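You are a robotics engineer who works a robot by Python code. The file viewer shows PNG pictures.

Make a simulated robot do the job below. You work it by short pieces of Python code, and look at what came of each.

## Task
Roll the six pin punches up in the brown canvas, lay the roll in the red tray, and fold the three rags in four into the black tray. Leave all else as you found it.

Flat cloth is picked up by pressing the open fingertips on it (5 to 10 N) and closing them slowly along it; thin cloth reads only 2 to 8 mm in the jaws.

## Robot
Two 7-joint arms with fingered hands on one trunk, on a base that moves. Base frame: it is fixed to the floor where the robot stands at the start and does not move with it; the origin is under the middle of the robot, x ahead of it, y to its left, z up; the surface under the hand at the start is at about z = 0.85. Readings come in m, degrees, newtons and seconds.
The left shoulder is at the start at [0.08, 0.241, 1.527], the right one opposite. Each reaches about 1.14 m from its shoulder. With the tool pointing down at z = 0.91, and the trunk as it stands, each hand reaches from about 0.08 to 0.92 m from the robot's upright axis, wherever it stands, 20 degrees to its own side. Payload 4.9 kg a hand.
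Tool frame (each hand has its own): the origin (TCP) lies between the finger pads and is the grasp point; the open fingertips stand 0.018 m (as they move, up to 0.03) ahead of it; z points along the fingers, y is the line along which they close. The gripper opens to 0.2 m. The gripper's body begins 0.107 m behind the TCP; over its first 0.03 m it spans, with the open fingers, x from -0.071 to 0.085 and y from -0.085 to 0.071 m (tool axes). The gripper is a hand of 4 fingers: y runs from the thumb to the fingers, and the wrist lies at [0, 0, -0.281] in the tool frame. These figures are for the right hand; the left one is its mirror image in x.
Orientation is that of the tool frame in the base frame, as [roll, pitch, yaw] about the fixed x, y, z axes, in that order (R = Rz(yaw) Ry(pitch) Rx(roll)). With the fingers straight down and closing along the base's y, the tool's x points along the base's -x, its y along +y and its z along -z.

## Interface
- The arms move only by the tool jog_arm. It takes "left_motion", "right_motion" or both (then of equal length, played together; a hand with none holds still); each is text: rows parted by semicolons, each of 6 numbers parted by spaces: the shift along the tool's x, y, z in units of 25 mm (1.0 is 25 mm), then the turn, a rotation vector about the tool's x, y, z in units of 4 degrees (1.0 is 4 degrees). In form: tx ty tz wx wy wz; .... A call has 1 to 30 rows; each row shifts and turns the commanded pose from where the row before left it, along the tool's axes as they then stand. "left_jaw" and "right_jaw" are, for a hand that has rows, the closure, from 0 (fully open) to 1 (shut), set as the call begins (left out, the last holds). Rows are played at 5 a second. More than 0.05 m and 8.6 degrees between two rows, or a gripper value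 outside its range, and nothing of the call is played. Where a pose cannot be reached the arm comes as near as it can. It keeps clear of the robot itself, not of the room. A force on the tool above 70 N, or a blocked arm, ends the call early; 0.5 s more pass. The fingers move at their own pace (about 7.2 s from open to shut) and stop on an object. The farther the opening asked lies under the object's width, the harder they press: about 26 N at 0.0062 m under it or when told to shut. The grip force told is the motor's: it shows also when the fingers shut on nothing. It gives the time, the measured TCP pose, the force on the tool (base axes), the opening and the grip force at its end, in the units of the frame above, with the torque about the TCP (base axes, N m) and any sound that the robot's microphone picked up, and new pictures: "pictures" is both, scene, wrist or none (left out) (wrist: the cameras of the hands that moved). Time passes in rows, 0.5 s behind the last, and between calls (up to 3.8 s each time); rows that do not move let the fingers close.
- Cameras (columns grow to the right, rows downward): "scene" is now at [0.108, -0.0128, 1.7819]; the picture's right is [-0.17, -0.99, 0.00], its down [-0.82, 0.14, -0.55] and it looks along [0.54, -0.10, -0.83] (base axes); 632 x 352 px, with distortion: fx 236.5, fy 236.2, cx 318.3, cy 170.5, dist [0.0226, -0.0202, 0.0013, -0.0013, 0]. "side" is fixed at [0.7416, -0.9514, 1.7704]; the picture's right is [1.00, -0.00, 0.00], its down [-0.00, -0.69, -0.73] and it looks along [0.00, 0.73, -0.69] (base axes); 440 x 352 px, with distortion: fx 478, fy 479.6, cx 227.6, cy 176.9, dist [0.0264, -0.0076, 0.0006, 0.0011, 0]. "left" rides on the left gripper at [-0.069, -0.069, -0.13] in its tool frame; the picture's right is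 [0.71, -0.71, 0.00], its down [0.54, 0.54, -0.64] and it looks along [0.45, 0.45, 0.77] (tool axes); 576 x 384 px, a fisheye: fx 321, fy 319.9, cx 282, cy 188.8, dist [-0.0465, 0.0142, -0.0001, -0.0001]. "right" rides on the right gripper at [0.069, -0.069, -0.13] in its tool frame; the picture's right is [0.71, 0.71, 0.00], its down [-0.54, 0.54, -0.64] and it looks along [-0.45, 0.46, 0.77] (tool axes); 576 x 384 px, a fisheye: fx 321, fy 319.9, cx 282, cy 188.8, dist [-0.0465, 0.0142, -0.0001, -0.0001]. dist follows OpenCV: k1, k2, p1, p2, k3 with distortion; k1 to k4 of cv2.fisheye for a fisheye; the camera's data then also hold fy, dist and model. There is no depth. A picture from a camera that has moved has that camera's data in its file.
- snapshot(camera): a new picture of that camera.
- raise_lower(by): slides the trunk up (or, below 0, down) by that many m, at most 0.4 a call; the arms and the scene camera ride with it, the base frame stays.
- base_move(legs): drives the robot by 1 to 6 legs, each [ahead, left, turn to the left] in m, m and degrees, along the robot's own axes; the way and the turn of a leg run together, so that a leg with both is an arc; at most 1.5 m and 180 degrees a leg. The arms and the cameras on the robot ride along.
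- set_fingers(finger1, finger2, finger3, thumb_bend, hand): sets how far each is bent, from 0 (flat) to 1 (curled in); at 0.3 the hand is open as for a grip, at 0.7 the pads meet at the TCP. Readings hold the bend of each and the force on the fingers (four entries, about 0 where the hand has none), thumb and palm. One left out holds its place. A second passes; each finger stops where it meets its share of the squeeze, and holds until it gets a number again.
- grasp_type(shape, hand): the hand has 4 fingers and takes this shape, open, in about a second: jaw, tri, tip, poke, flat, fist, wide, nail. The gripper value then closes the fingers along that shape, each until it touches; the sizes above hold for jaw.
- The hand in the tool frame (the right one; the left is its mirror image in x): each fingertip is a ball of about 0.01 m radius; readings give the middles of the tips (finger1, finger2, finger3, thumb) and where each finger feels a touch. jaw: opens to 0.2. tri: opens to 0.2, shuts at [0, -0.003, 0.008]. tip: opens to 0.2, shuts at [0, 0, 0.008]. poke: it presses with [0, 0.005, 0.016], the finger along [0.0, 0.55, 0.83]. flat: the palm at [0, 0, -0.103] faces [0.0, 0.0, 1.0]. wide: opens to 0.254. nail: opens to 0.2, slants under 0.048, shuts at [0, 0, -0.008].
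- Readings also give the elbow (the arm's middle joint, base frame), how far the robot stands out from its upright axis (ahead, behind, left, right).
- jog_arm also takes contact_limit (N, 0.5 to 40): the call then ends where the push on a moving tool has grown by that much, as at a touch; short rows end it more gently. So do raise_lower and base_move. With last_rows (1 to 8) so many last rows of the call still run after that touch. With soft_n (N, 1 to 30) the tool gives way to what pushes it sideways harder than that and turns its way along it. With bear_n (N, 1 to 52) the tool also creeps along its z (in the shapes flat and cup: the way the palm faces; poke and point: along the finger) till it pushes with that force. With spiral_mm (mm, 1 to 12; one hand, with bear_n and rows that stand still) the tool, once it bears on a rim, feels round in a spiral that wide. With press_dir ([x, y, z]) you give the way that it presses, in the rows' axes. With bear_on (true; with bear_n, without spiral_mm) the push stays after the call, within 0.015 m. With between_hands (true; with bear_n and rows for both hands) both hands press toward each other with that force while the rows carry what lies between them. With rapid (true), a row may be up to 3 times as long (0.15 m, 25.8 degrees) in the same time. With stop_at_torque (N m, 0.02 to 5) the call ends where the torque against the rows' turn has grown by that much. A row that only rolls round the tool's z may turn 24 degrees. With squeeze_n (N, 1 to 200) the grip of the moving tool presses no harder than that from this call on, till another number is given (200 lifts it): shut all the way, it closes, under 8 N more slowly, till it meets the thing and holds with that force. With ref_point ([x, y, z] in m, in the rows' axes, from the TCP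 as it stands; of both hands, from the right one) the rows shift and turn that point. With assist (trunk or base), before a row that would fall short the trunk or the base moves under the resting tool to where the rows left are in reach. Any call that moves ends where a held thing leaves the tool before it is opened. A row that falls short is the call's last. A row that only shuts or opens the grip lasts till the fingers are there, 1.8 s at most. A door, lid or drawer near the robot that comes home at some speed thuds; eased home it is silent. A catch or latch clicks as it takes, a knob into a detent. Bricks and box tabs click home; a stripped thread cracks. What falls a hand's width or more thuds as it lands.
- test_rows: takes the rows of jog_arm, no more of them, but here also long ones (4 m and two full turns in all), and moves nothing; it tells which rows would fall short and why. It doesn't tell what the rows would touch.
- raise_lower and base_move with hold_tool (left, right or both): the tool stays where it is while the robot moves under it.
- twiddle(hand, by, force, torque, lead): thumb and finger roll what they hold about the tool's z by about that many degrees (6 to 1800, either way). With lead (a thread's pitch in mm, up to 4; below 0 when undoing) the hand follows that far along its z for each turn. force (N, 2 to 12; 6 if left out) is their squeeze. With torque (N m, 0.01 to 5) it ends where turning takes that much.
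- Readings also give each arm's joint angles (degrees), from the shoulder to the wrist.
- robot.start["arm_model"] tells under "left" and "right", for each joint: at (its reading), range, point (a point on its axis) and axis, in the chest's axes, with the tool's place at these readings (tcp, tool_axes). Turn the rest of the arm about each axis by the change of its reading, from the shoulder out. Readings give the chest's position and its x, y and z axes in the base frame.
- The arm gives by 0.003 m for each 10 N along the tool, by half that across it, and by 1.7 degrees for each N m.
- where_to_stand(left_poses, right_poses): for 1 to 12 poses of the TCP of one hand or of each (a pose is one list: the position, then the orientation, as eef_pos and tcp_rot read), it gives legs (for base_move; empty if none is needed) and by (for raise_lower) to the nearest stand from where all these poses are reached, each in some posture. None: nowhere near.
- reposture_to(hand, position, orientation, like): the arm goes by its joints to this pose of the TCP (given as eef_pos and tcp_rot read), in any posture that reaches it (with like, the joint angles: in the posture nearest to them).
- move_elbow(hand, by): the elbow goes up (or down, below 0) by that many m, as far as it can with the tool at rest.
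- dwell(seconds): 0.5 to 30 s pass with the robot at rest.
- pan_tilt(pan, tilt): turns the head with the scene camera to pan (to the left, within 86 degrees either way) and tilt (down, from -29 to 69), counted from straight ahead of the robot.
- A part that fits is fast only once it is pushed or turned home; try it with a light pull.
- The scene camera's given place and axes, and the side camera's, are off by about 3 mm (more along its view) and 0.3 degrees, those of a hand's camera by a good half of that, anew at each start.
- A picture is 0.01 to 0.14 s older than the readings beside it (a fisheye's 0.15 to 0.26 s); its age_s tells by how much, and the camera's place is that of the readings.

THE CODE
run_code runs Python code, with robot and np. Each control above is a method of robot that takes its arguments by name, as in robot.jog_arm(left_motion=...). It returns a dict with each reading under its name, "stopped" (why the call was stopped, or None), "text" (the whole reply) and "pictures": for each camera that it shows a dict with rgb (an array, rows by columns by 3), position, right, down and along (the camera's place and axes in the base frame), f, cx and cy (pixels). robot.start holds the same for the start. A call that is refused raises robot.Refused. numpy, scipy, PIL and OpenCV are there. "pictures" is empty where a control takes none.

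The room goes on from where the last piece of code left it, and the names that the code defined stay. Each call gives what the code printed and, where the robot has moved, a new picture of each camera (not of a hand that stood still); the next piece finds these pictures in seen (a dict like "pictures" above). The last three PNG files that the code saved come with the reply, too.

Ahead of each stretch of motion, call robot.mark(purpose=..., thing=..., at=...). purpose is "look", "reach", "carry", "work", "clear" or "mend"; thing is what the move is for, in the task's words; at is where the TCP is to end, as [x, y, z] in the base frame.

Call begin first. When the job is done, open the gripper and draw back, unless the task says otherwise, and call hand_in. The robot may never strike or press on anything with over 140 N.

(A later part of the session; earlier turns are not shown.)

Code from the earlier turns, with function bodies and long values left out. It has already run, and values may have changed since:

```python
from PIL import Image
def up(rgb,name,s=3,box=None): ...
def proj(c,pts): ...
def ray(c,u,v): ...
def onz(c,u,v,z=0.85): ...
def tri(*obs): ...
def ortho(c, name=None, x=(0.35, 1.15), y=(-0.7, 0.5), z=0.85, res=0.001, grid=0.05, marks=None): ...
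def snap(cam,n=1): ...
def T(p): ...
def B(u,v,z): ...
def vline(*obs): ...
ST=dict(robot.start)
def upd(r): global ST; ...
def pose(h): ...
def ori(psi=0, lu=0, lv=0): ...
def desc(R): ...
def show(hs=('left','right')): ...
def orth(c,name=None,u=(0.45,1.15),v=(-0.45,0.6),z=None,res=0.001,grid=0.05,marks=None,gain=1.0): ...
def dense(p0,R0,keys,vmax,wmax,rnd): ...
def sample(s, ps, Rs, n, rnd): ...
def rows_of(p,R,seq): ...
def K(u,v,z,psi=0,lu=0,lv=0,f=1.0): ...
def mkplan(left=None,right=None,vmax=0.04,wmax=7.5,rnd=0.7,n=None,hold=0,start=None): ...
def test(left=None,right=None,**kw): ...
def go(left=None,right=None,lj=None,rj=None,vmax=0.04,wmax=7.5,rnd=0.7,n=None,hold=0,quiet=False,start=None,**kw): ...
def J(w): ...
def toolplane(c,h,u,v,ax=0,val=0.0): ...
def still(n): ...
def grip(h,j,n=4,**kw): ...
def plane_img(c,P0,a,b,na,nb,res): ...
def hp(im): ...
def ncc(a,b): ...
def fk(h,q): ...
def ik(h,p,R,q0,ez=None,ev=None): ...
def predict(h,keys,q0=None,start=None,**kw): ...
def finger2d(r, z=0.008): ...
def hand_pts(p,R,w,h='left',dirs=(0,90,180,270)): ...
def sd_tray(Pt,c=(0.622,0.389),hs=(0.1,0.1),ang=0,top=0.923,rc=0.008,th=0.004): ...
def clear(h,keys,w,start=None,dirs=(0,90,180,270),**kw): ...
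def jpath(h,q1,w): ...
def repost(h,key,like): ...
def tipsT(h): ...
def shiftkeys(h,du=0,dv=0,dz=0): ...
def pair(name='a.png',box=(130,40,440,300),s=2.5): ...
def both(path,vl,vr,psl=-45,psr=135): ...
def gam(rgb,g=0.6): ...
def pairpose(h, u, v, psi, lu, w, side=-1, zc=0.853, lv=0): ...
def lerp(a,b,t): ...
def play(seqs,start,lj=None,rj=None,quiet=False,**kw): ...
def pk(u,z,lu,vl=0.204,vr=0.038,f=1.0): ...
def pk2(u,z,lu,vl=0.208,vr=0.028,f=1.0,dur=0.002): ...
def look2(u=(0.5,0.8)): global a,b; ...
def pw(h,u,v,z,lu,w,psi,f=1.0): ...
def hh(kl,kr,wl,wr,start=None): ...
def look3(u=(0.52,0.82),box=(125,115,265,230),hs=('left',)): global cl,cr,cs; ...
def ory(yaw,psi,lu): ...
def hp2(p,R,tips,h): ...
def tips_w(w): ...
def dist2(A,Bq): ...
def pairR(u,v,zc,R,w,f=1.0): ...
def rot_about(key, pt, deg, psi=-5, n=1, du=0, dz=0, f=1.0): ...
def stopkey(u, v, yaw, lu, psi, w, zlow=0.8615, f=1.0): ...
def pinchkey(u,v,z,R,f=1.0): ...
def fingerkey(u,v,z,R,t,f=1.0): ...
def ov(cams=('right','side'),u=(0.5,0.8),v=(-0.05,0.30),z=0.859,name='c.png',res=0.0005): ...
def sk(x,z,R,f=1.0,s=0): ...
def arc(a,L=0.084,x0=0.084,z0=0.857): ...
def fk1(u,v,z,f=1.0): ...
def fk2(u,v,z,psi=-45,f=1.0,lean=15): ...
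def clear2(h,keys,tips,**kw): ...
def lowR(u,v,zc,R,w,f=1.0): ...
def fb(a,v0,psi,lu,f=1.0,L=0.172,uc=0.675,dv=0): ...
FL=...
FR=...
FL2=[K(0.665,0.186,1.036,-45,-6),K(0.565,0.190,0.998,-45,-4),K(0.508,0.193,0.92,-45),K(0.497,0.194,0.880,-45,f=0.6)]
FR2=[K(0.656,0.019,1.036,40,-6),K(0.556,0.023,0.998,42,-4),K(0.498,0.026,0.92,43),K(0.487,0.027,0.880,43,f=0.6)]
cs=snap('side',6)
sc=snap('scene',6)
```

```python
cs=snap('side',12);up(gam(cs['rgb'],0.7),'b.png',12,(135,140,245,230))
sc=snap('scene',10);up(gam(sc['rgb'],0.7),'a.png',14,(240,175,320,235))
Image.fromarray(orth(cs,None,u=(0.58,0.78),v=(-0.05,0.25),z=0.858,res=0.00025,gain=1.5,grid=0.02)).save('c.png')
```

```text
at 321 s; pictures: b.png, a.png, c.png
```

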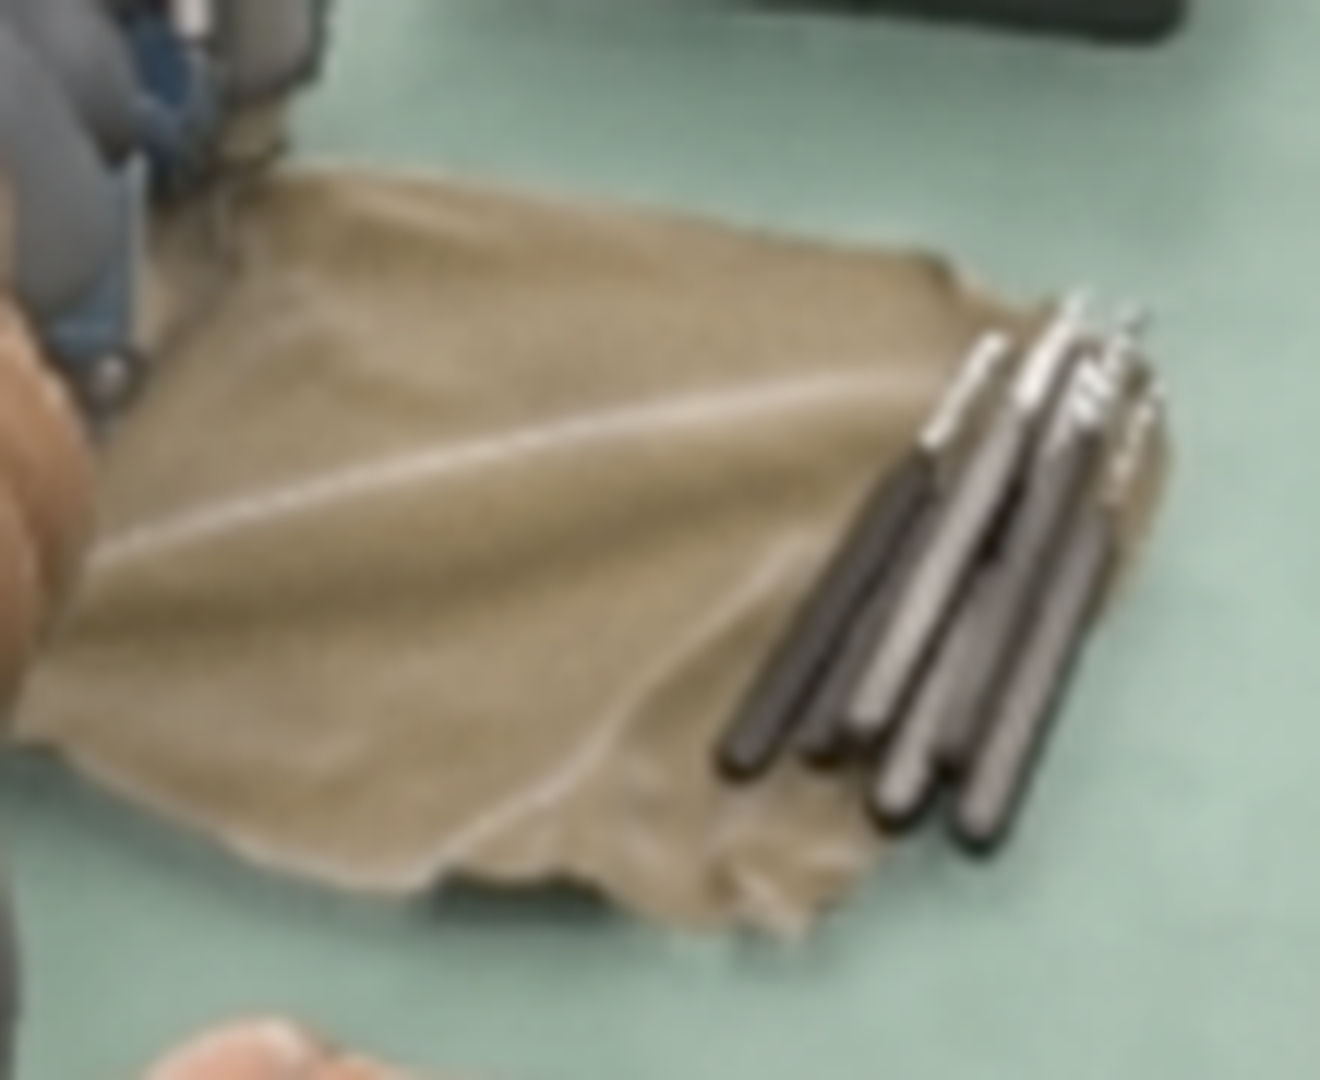

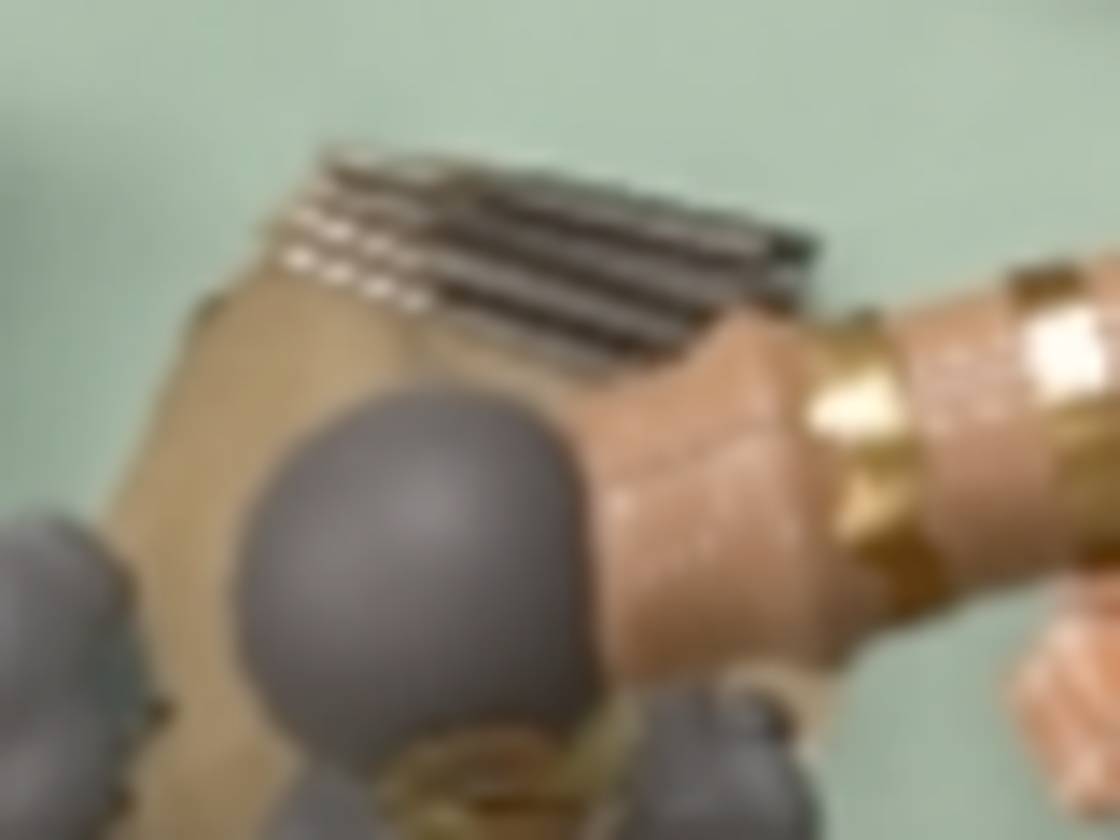

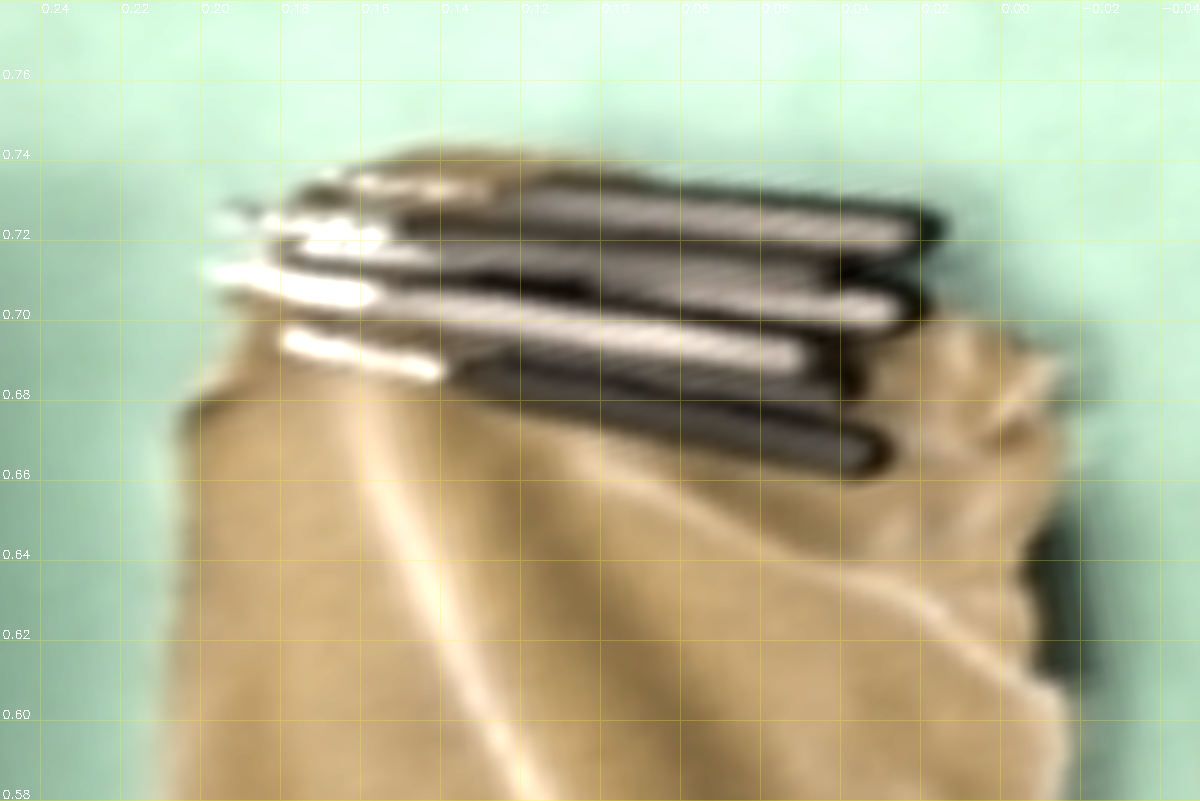

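```python
for w_ in (0.0,0.034,0.072): print(w_,np.round(finger2d(w_/2+0.01),4).tolist())
wpush=0.072
Rp=ory(-4,-45,-4)
a=pairR(0.757,0.082,0.8645,Rp,wpush);print(T(a[0]),[np.round(T(a[0]+Rp.apply(t)),4) for t in tips_w(wpush)])
Rs=ory(-4,45,-42)
b=pairR(0.597,0.082,0.8615,Rs,0.003);print(T(b[0]),[np.round(T(b[0]+Rs.apply(t)),4) for t in tips_w(0.003)])
L1=[K(0.497,0.195,0.90,-45),K(0.56,0.17,0.94,-46),K(0.74,0.10,0.94,-48,-3),(a[0]+B(0.003,0,0.025),Rp,1.0),(a[0],Rp,0.4)]
R1=[K(0.480,0.025,0.90,43),K(0.50,0.02,0.92,43,-15),(b[0]+B(-0.03,-0.02,0.03),Rs,1.0)]
predict('left',L1);predict('right',R1);clear('left',L1,wpush);clear('right',R1,0.04);hh(L1,R1,wpush,0.04)
```

```text
0.0 [[0.055, -0.107], [0.058, -0.0451], [0.0302, -0.0143], [0.01, 0.008]]
0.034 [[0.055, -0.107], [0.0673, -0.0462], [0.0494, -0.0088], [0.027, 0.008]]
0.072 [[0.055, -0.107], [0.0765, -0.0488], [0.069, -0.008], [0.046, 0.008]]
[0.7888 0.0798 0.8747] [array([0.824 , 0.1099, 0.869 ]), array([0.8195, 0.045 , 0.869 ]), array([0.7547, 0.0496, 0.8645]), array([0.7593, 0.1144, 0.8645])]
[0.5977 0.082  0.8729] [array([0.5976, 0.0901, 0.8615]), array([0.6096, 0.0893, 0.8724]), array([0.6085, 0.073 , 0.8724]), array([0.5964, 0.0739, 0.8615])]
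left pred elbow v range 0.2893 0.4024 end [0.4165 0.2893 1.2208] q [ 25.  46. -85.  78.  44. -81. -14.] maxerr 0.0
right pred elbow v range -0.3633 -0.2469 end [ 0.6143 -0.2469  1.2288] q [   5.   50. -117.  102.   14. -107.   88.] maxerr 0.0
left clearance mm black,red,table,lfence,bfence [ 31.5  45.2   3.  304.3 273.5] at rows [ 0 11 12  0 11]
right clearance mm black,red,table,lfence,bfence [162.5 284.8  20.  435.4 525.8] at rows [7 7 0 7 7]
hand-hand mm [39. 40. 36. 18. 12. 28. 54. 74. 85. 89. 88. 82. 78.]
at 321 s; pictures: none, as the robot has not moved
```

```python
wc=0.121
Rc=ory(-6,-45,0)
L0=[K(0.494,0.196,0.876,-45,f=0.4)];R0_=[K(0.476,0.023,0.875,43,f=0.4)]
L1=[K(0.494,0.196,0.879,-45,f=0.1),K(0.497,0.196,0.91,-45,f=0.6)]
R1=[K(0.476,0.023,0.878,43,f=0.1),K(0.474,0.018,0.91,43,f=0.6)]
L2=[K(0.56,0.17,0.955,-46),(B(0.68,0.10,0.945),Rc,1.0),(B(0.706,0.075,0.915),Rc,0.7)]
R2=[K(0.46,-0.04,0.94,43,-10),K(0.46,-0.075,0.95,43,-20)]
st={'left':L1[-1][:2],'right':R1[-1][:2]}
clear('left',L2,wc,start=st);clear('left',L2,0.08,start=st);hh(L2,R2,0.09,0.04,st);predict('left',L2,start=st);predict('right',R2,start=st)
r=go(left=L0,right=R0_,quiet=True)
robot.mark(purpose='clear',thing='brown canvas',at=list(map(float,L1[-1][0])))
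r=go(left=L1,right=R1,lj=J(0.04),rj=J(0.04))
cs=snap('side',6);up(gam(cs['rgb'],0.7),'b.png',10,(125,140,245,230))
```

```text
left clearance mm black,red,table,lfence,bfence [ 22.8 112.7  45.5 297.7 342. ] at rows [0 8 8 0 8]
left clearance mm black,red,table,lfence,bfence [ 34.5 125.6  45.5 305.  350.1] at rows [0 8 8 0 8]
hand-hand mm [ 51.  62.  53.  55.  71.  94. 116. 131. 133.]
left pred elbow v range 0.3208 0.4051 end [0.372  0.3208 1.2071] q [ 35.  44. -91.  94.  44. -93. -11.] maxerr 0.0
right pred elbow v range -0.3899 -0.374 end [ 0.6364 -0.3873  1.2329] q [  28.   52. -130.  131.   23. -106.   89.] maxerr 0.0
t 323.3 stopped None
left uvz [0.4968 0.196  0.9097] psi,lu,lv [-45.1  -0.1  -0.1] F [0.2, -2.1, 0.1] w 0.0399 grip 0.1 ff [0.1, 0.0, 0.0, 0.0, 0.0, 0.0] 
    elbow [0.1392 0.4085 1.206 ] q [81.3, 46.5, -121.9, 122.4, 37.8, -92.6, -10.4]
right uvz [0.4745 0.0172 0.9104] psi,lu,lv [43.   0.4 -0.1] F [-0.7, 0.6, -1.2] w 0.0403 grip 0.1 ff [0.0, 0.1, 0.0, 0.0, 0.0, 0.0] 
    elbow [ 0.6264 -0.371   1.217 ] q [26.5, 47.8, -113.8, 115.1, 42.8, -90.5, 72.5]
    err left [-0.0002 -0.     -0.0003] 0.14 rows 4
    err right [ 0.0005 -0.0008  0.0004] 0.36 rows 4
    ["left joints allow a turn about the tool's z of: [210.0, -200.0]", "right joints allow a turn about the tool's z of: [140.0, -280.0]", 'stops so far: 1']
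at 324 s; pictures: scene, right, left, side, b.png
```

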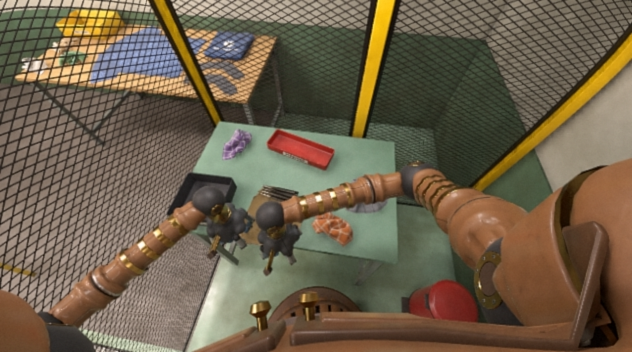

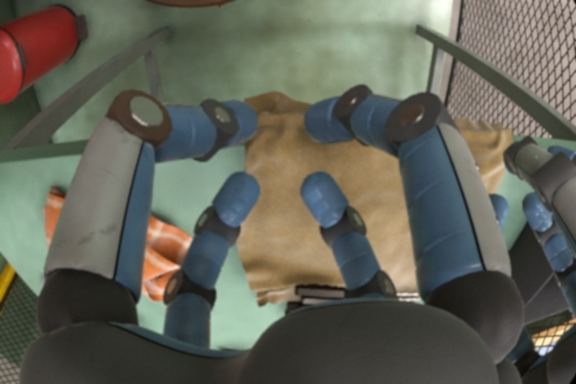

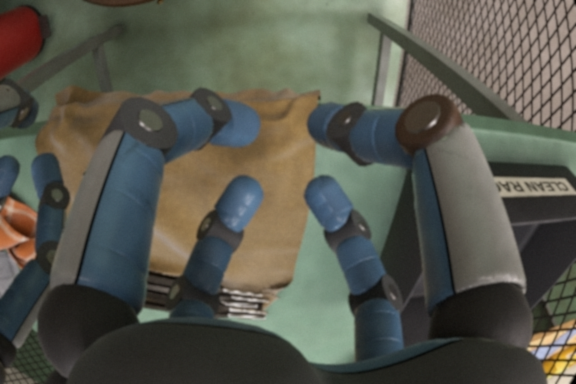

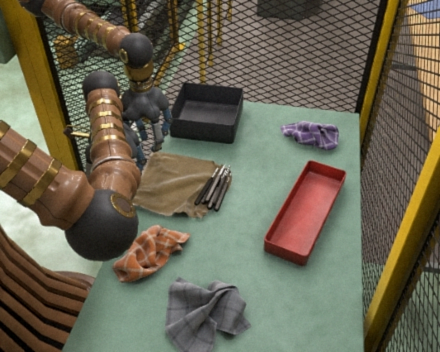

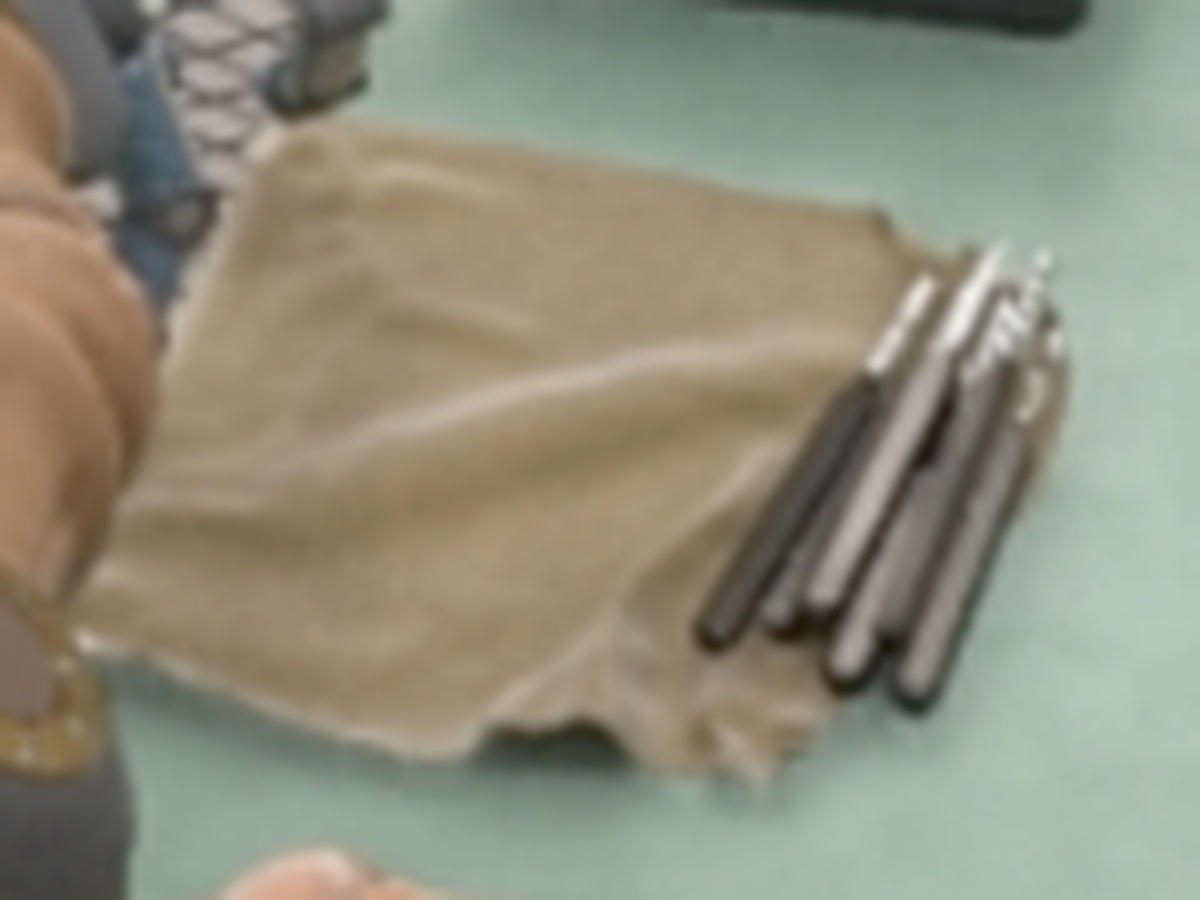

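```python
robot.mark(purpose='reach',thing='pin punches',at=list(map(float,L2[-1][0])))
R2=[K(0.48,-0.03,0.93,43,0,-8),K(0.50,-0.05,0.93,43,0,-15)]
hh(L2,R2,0.1,0.04);predict('right',R2)
r=go(left=L2,right=R2,lj=J(wc),rj=J(0.03))
cl=snap('left',5);up(gam(cl['rgb'],0.8),'a.png',2.4)
cs=snap('side',6)
Image.fromarray(np.hstack([orth(c,None,u=(0.56,0.80),v=(-0.05,0.24),z=0.859,res=0.0004,gain=1.4,grid=0.02,marks=tipsT('left')) for c in (cl,cs)])).save('c.png');print(tipsT('left'))
```

```text
hand-hand mm [48. 59. 52. 45. 48. 57. 66. 72. 75.]
right pred elbow v range -0.515 -0.3928 end [ 0.6226 -0.515   1.258 ] q [  49.   56. -129.  128.   35.  -73.   69.] maxerr 0.0
t 327.3 stopped None
left uvz [0.7072 0.0743 0.9141] psi,lu,lv [-51.    0.4  -0.3] F [-0.2, -0.8, 0.8] w 0.1208 grip 0.0 ff [0.0, 0.1, 0.1, 0.0, 0.0, 0.1] 
    elbow [0.367  0.3127 1.196 ] q [35.3, 41.9, -89.0, 95.0, 41.8, -94.7, -11.7]
right uvz [ 0.5002 -0.0503  0.929 ] psi,lu,lv [ 43.   0. -15.] F [0.0, 0.2, -0.4] w 0.0297 grip 0.0 ff [0.0, 0.1, 0.1, 0.0, 0.0, 0.0] 
    elbow [ 0.6213 -0.5162  1.251 ] q [49.4, 55.0, -129.0, 128.8, 33.8, -73.7, 69.2]
    err left [ 0.0012 -0.0007 -0.0009] 0.51 rows 9
    err right [ 0.0002 -0.0003 -0.001 ] 0.06 rows 9
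    ["left joints allow a turn about the tool's z of: [180.0, -210.0]", "right joints allow a turn about the tool's z of: [140.0, -290.0]", 'stops so far: 1']
[array([0.6523, 0.0305, 0.9068]), array([0.7509, 0.0194, 0.9049]), array([0.7617, 0.1184, 0.9061]), array([0.6631, 0.1292, 0.9076])]
at 327 s; pictures: scene, right, left, side, a.png, c.png
```

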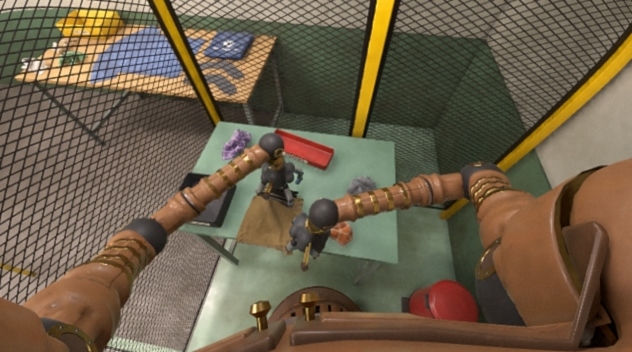

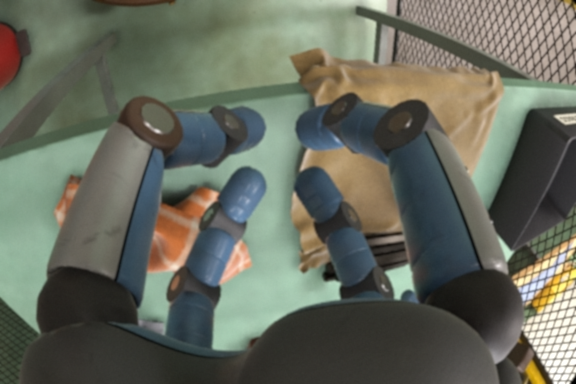

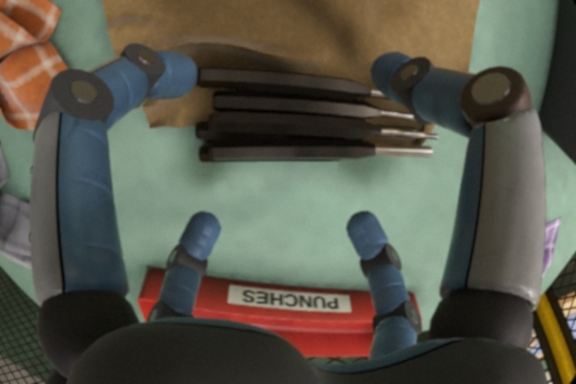

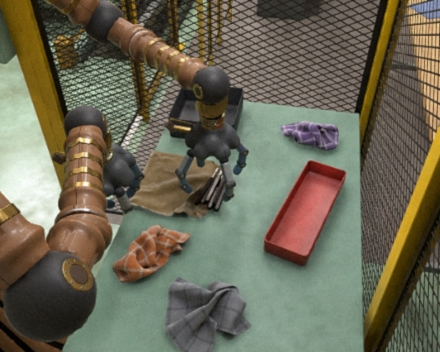

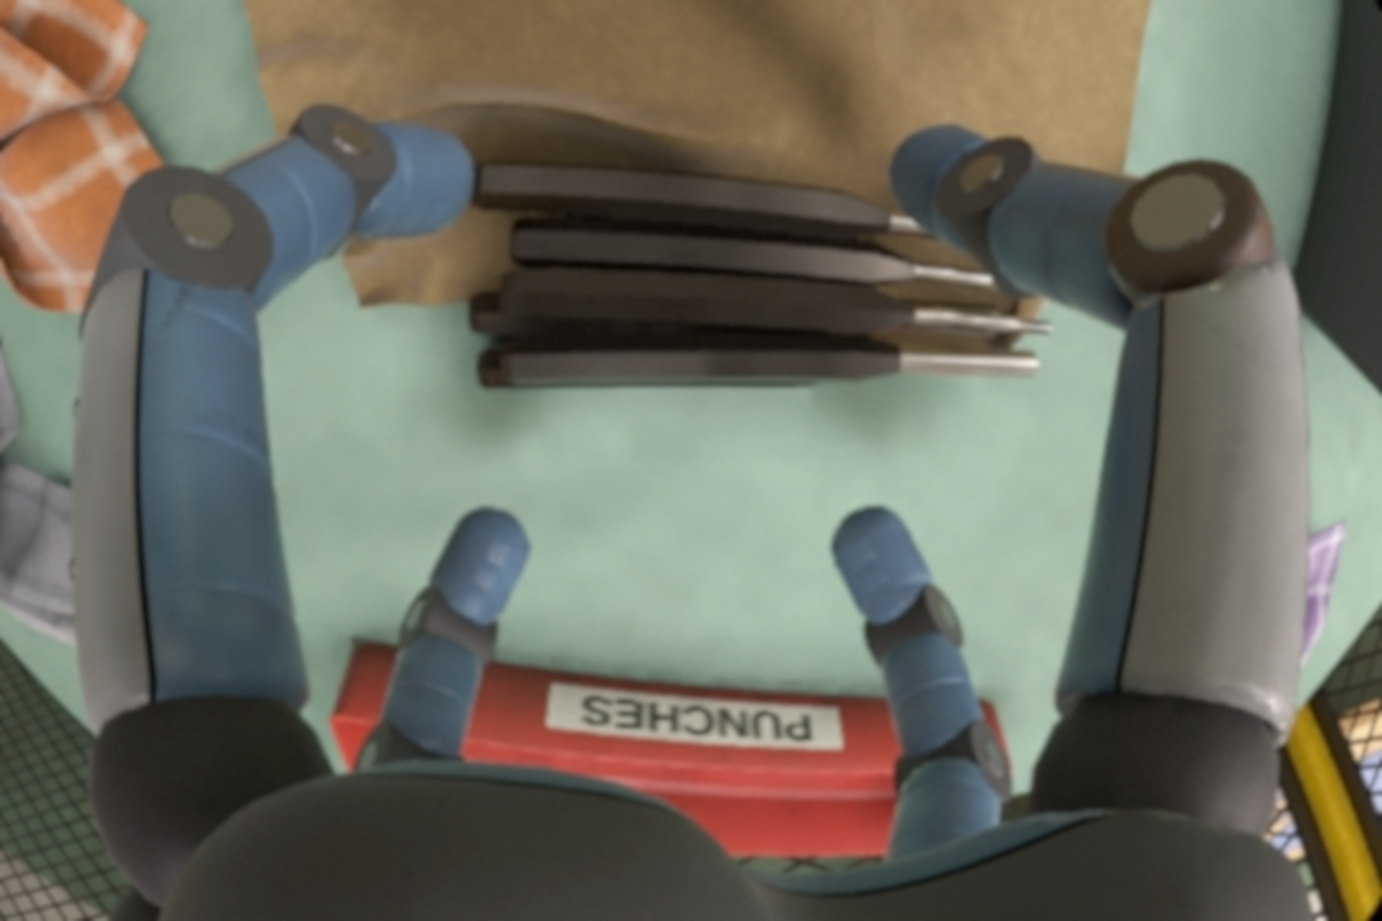

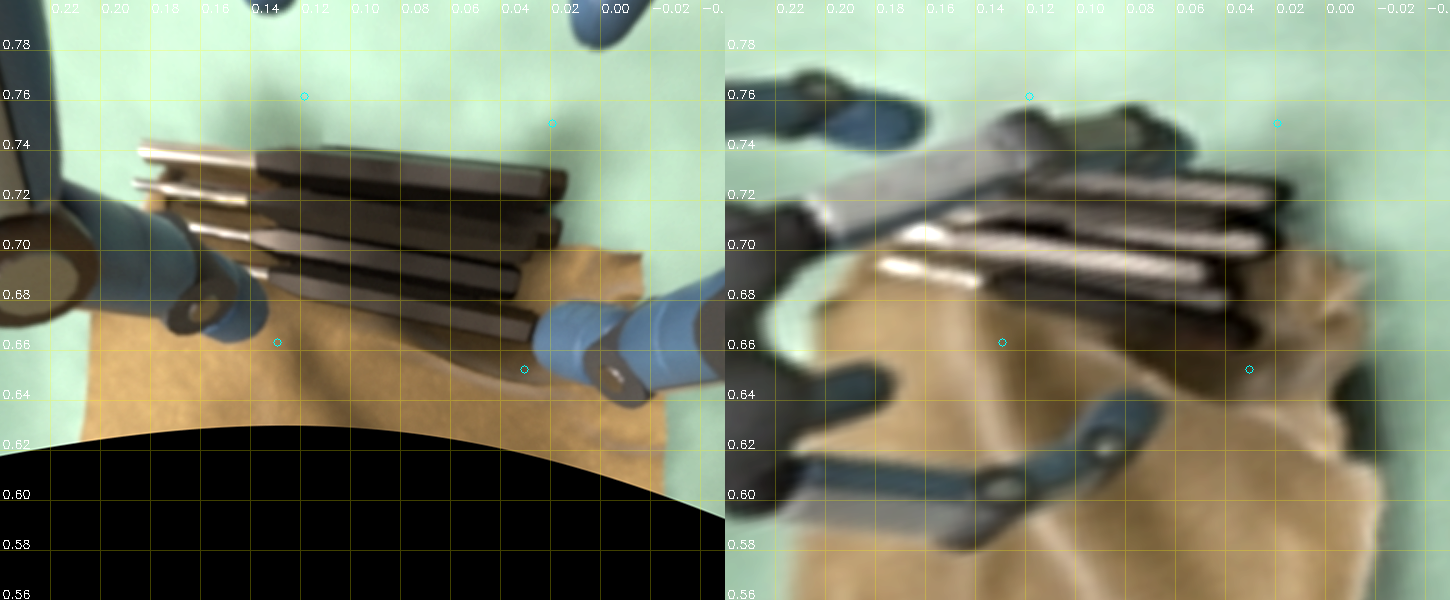

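```python
kc=[(B(0.705,0.075,0.885),Rc,0.6),(B(0.705,0.075,0.8728),Rc,0.3)]
robot.mark(purpose='work',thing='pin punches',at=list(map(float,kc[-1][0])))
r=go(left=kc,quiet=True)
r=grip('left',J(0.088),4,squeeze_n=8)
print(tipsT('left'),ST['left_touch'])
def lk():
    global cl,cs
    cl=snap('left',5);up(gam(cl['rgb'],0.8),'a.png',2.4)
    cs=snap('side',6)
    Image.fromarray(np.hstack([orth(c,None,u=(0.54,0.78),v=(-0.05,0.24),z=0.857,res=0.0004,gain=1.4,grid=0.02,marks=tipsT('left')) for c in (cl,cs)])).save('c.png')
lk()
```

```text
t 330.3 stopped None
left uvz [0.7047 0.0757 0.8733] psi,lu,lv [-51.   -0.1   0.2] F [0.1, -0.3, 2.0] w 0.0799 grip 1.2 ff [0.6, 0.6, 0.7, 0.0, 0.6, 0.1] 
    elbow [0.3569 0.3068 1.188 ] q [36.1, 40.3, -91.4, 91.3, 40.1, -89.7, -13.2]
   tips [[-0.0474, -0.0004, 0.0087], [0.0001, 0.0485, 0.0075], [0.0482, 0.0002, 0.0066], [0.0008, -0.0486, 0.0081]]
[array([0.6676, 0.0462, 0.8646]), array([0.7353, 0.0381, 0.866 ]), array([0.7423, 0.1059, 0.8667]), array([0.6748, 0.114 , 0.865 ])] [[-0.0424, 0.0043, 0.0133], [-0.0058, 0.0429, 0.0119], [0.0405, -0.0022, 0.0122], [0.0053, -0.0436, 0.0129]]
at 331 s; pictures: scene, left, side, a.png, c.png
```

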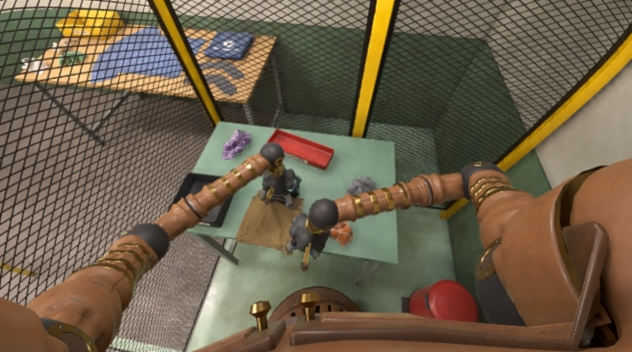

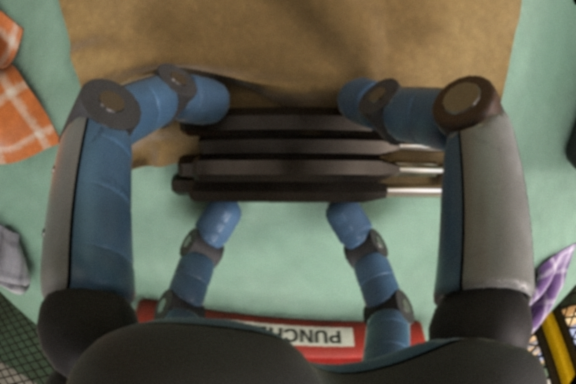

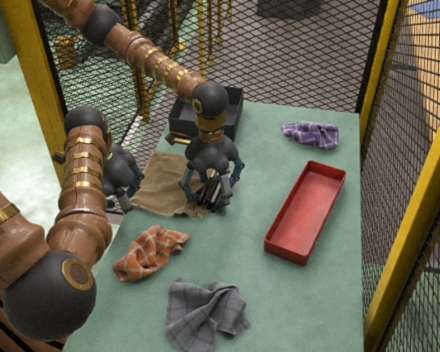

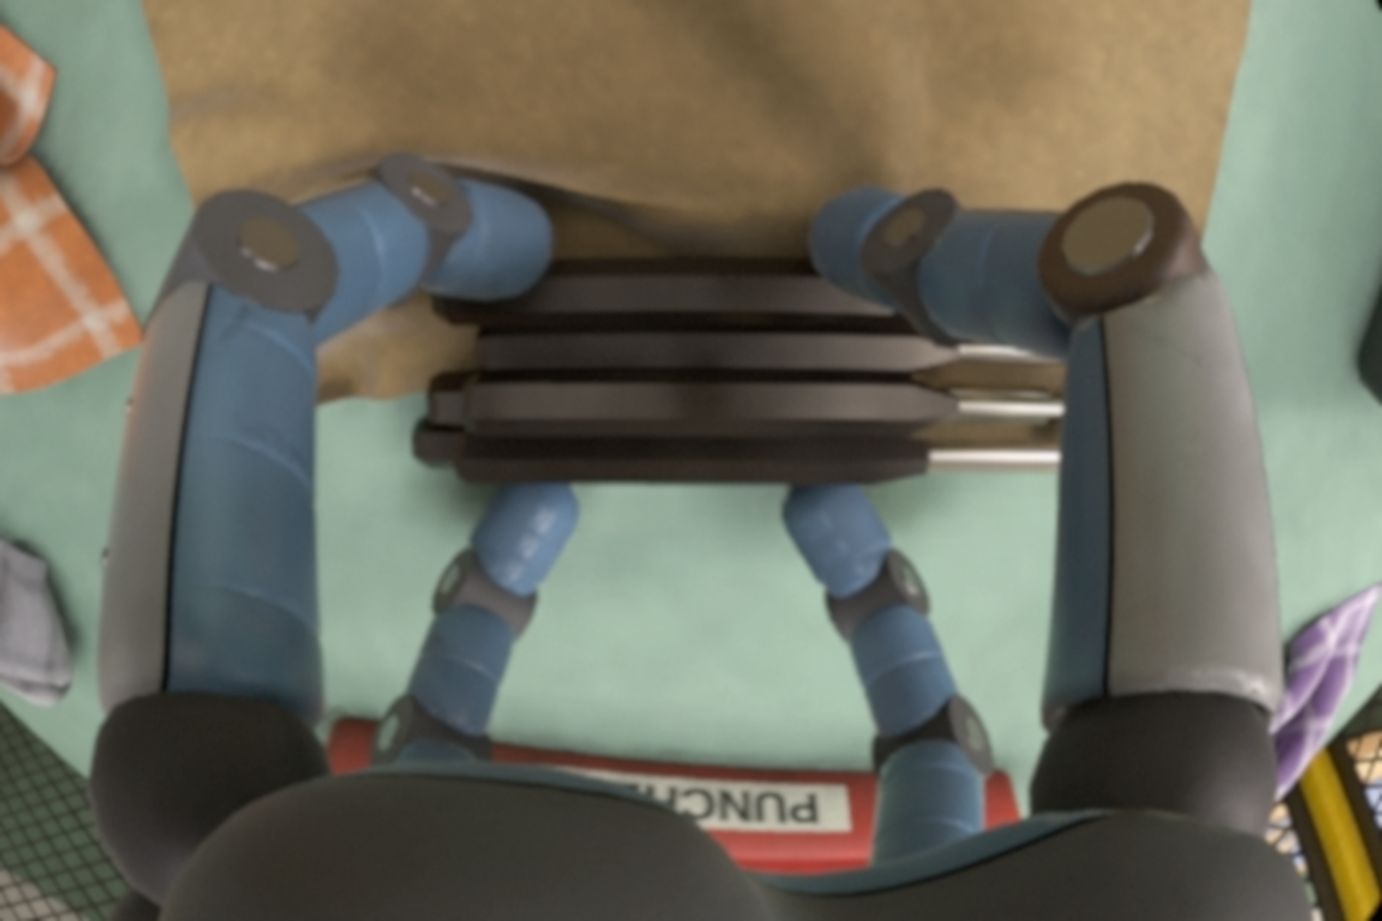

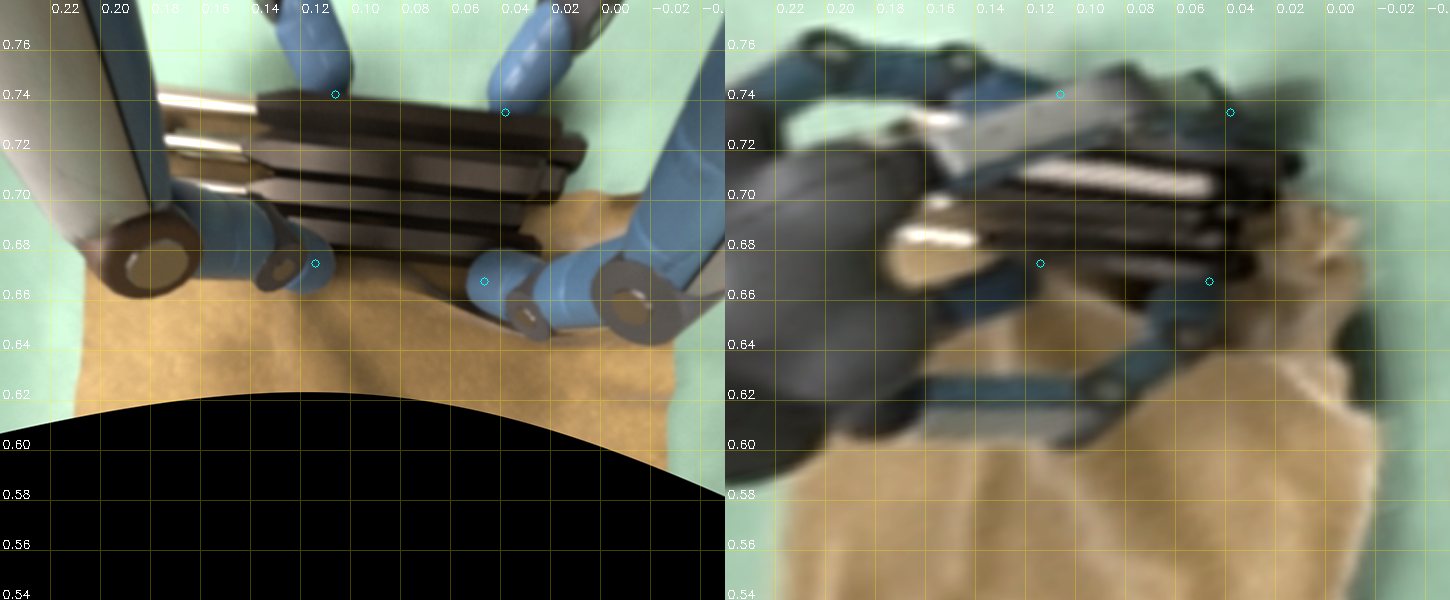

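```python
kc2=[(B(0.685,0.075,0.8728),Rc,0.25)]
robot.mark(purpose='work',thing='pin punches',at=list(map(float,B(0.645,0.075,0.8728))))
r=go(left=kc2,start={'left':kc[-1][:2]})
print(tipsT('left'),ST['left_touch']);lk()
```

```text
t 331.7 stopped stopped in row 3 (left hand): the held thing left the tool; the commanded pose is now the measured one
left uvz [0.6933 0.0755 0.8726] psi,lu,lv [-51.   -0.3   0.2] F [0.0, -0.5, 1.6] w 0.0881 grip 0.0 ff [0.1, 0.4, 0.1, 0.0, 0.0, 0.0] 
    elbow [0.3463 0.3089 1.183 ] q [38.1, 39.5, -92.9, 93.2, 39.2, -90.2, -12.9]
    err left [ 0.0083  0.0005 -0.0002] 0.32 rows 4
    ["left joints allow a turn about the tool's z of: [180.0, -210.0]", 'stops so far: 1', 'stopped in row 3 (left hand): the held thing left the tool; the commanded pose is now the measured one']
[array([0.6522, 0.0418, 0.864 ]), array([0.7274, 0.0334, 0.8648]), array([0.7358, 0.1101, 0.8641]), array([0.6604, 0.1166, 0.8644])] [None, [-0.0053, 0.0491, 0.0129], None, None]
at 333 s; pictures: scene, left, side, a.png, c.png
```

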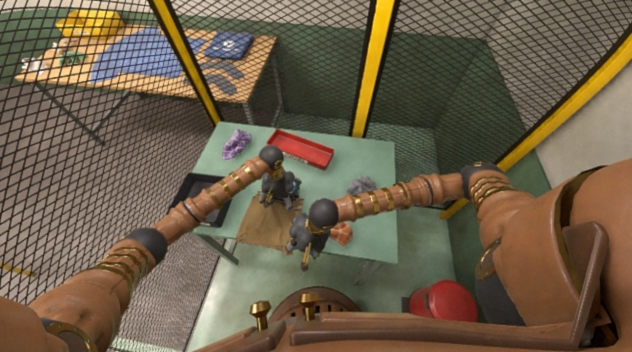

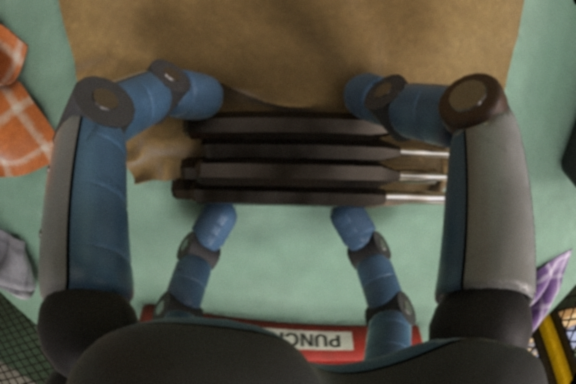

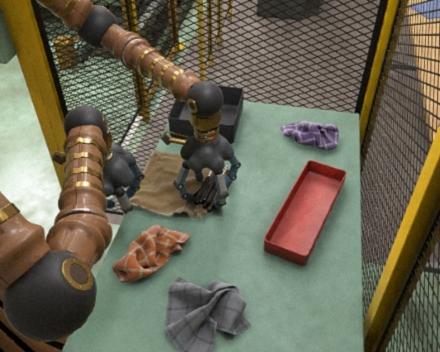

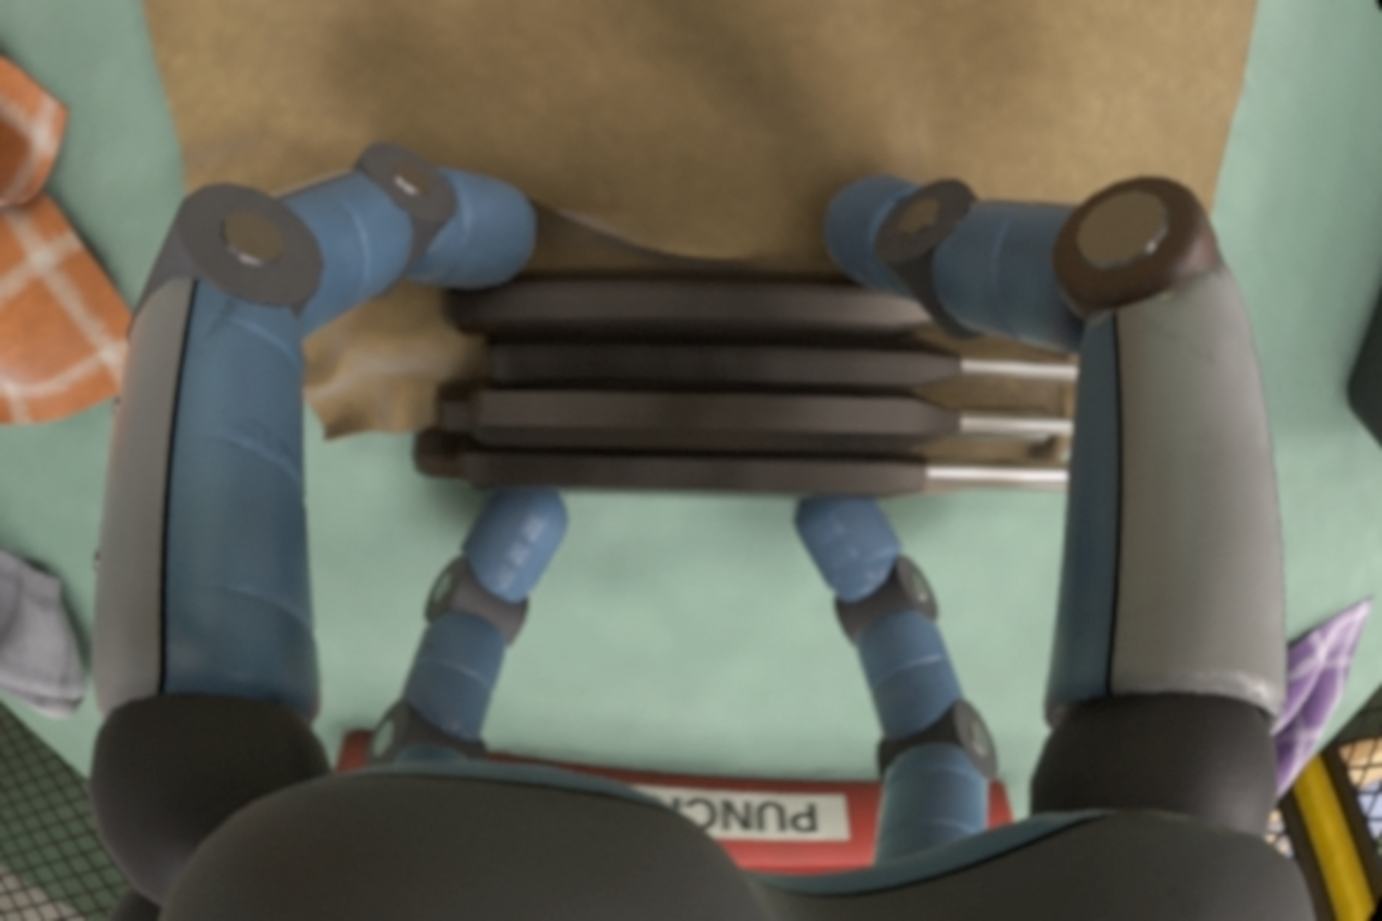

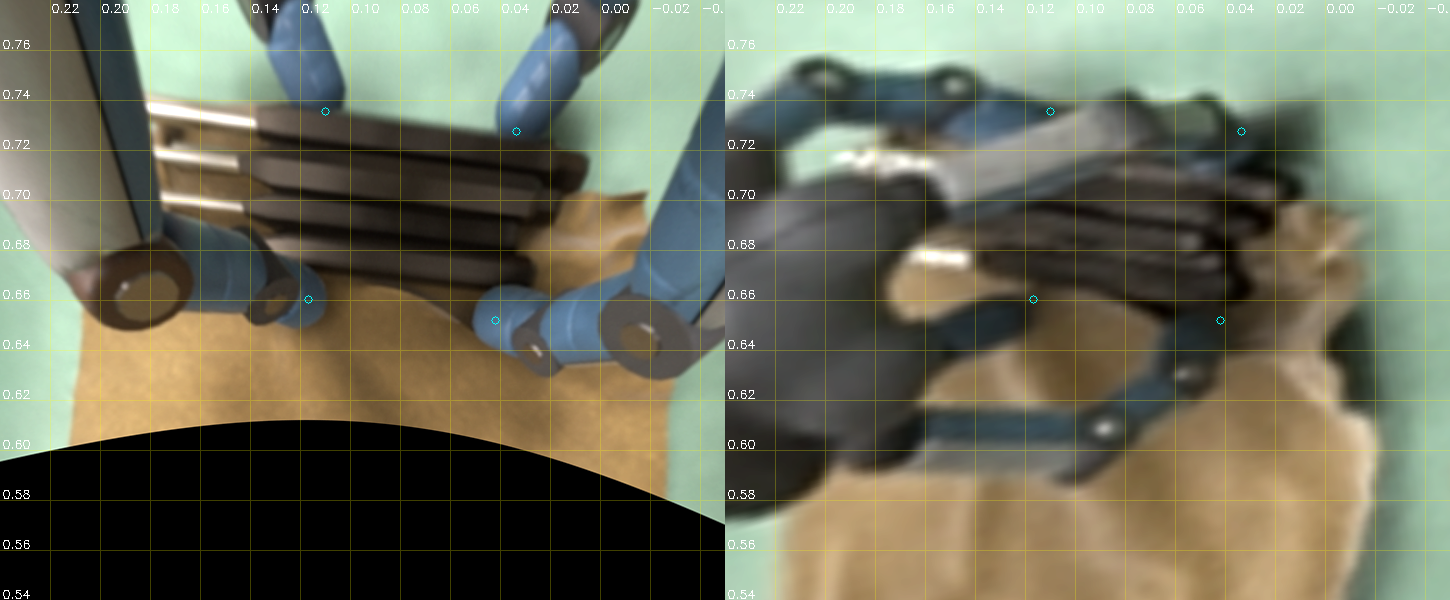

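```python
kc2=[(B(0.660,0.077,0.8730),Rc,0.25)]
r=go(left=kc2,squeeze_n=200)
print(tipsT('left'),ST['left_touch']);lk()
```

```text
t 334.5 stopped None
left uvz [0.66   0.0772 0.8733] psi,lu,lv [-51.   -0.3   0.1] F [1.1, -1.2, 1.8] w 0.0881 grip 0.1 ff [0.0, 0.9, 0.8, 0.0, 0.0, 0.1] 
    elbow [0.3165 0.3167 1.173 ] q [44.2, 37.8, -97.5, 98.6, 37.2, -91.8, -12.1]
    err left [0.     0.0002 0.0003] 0.36 rows 6
    ["left joints allow a turn about the tool's z of: [190.0, -210.0]", 'stops so far: 1']
[array([0.6181, 0.043 , 0.8657]), array([0.6941, 0.0351, 0.8655]), array([0.7012, 0.1116, 0.8652]), array([0.6272, 0.1183, 0.8651])] [None, [-0.0052, 0.048, 0.0122], [0.0485, -0.0013, 0.0143], None]
at 335 s; pictures: scene, left, side, a.png, c.png
```

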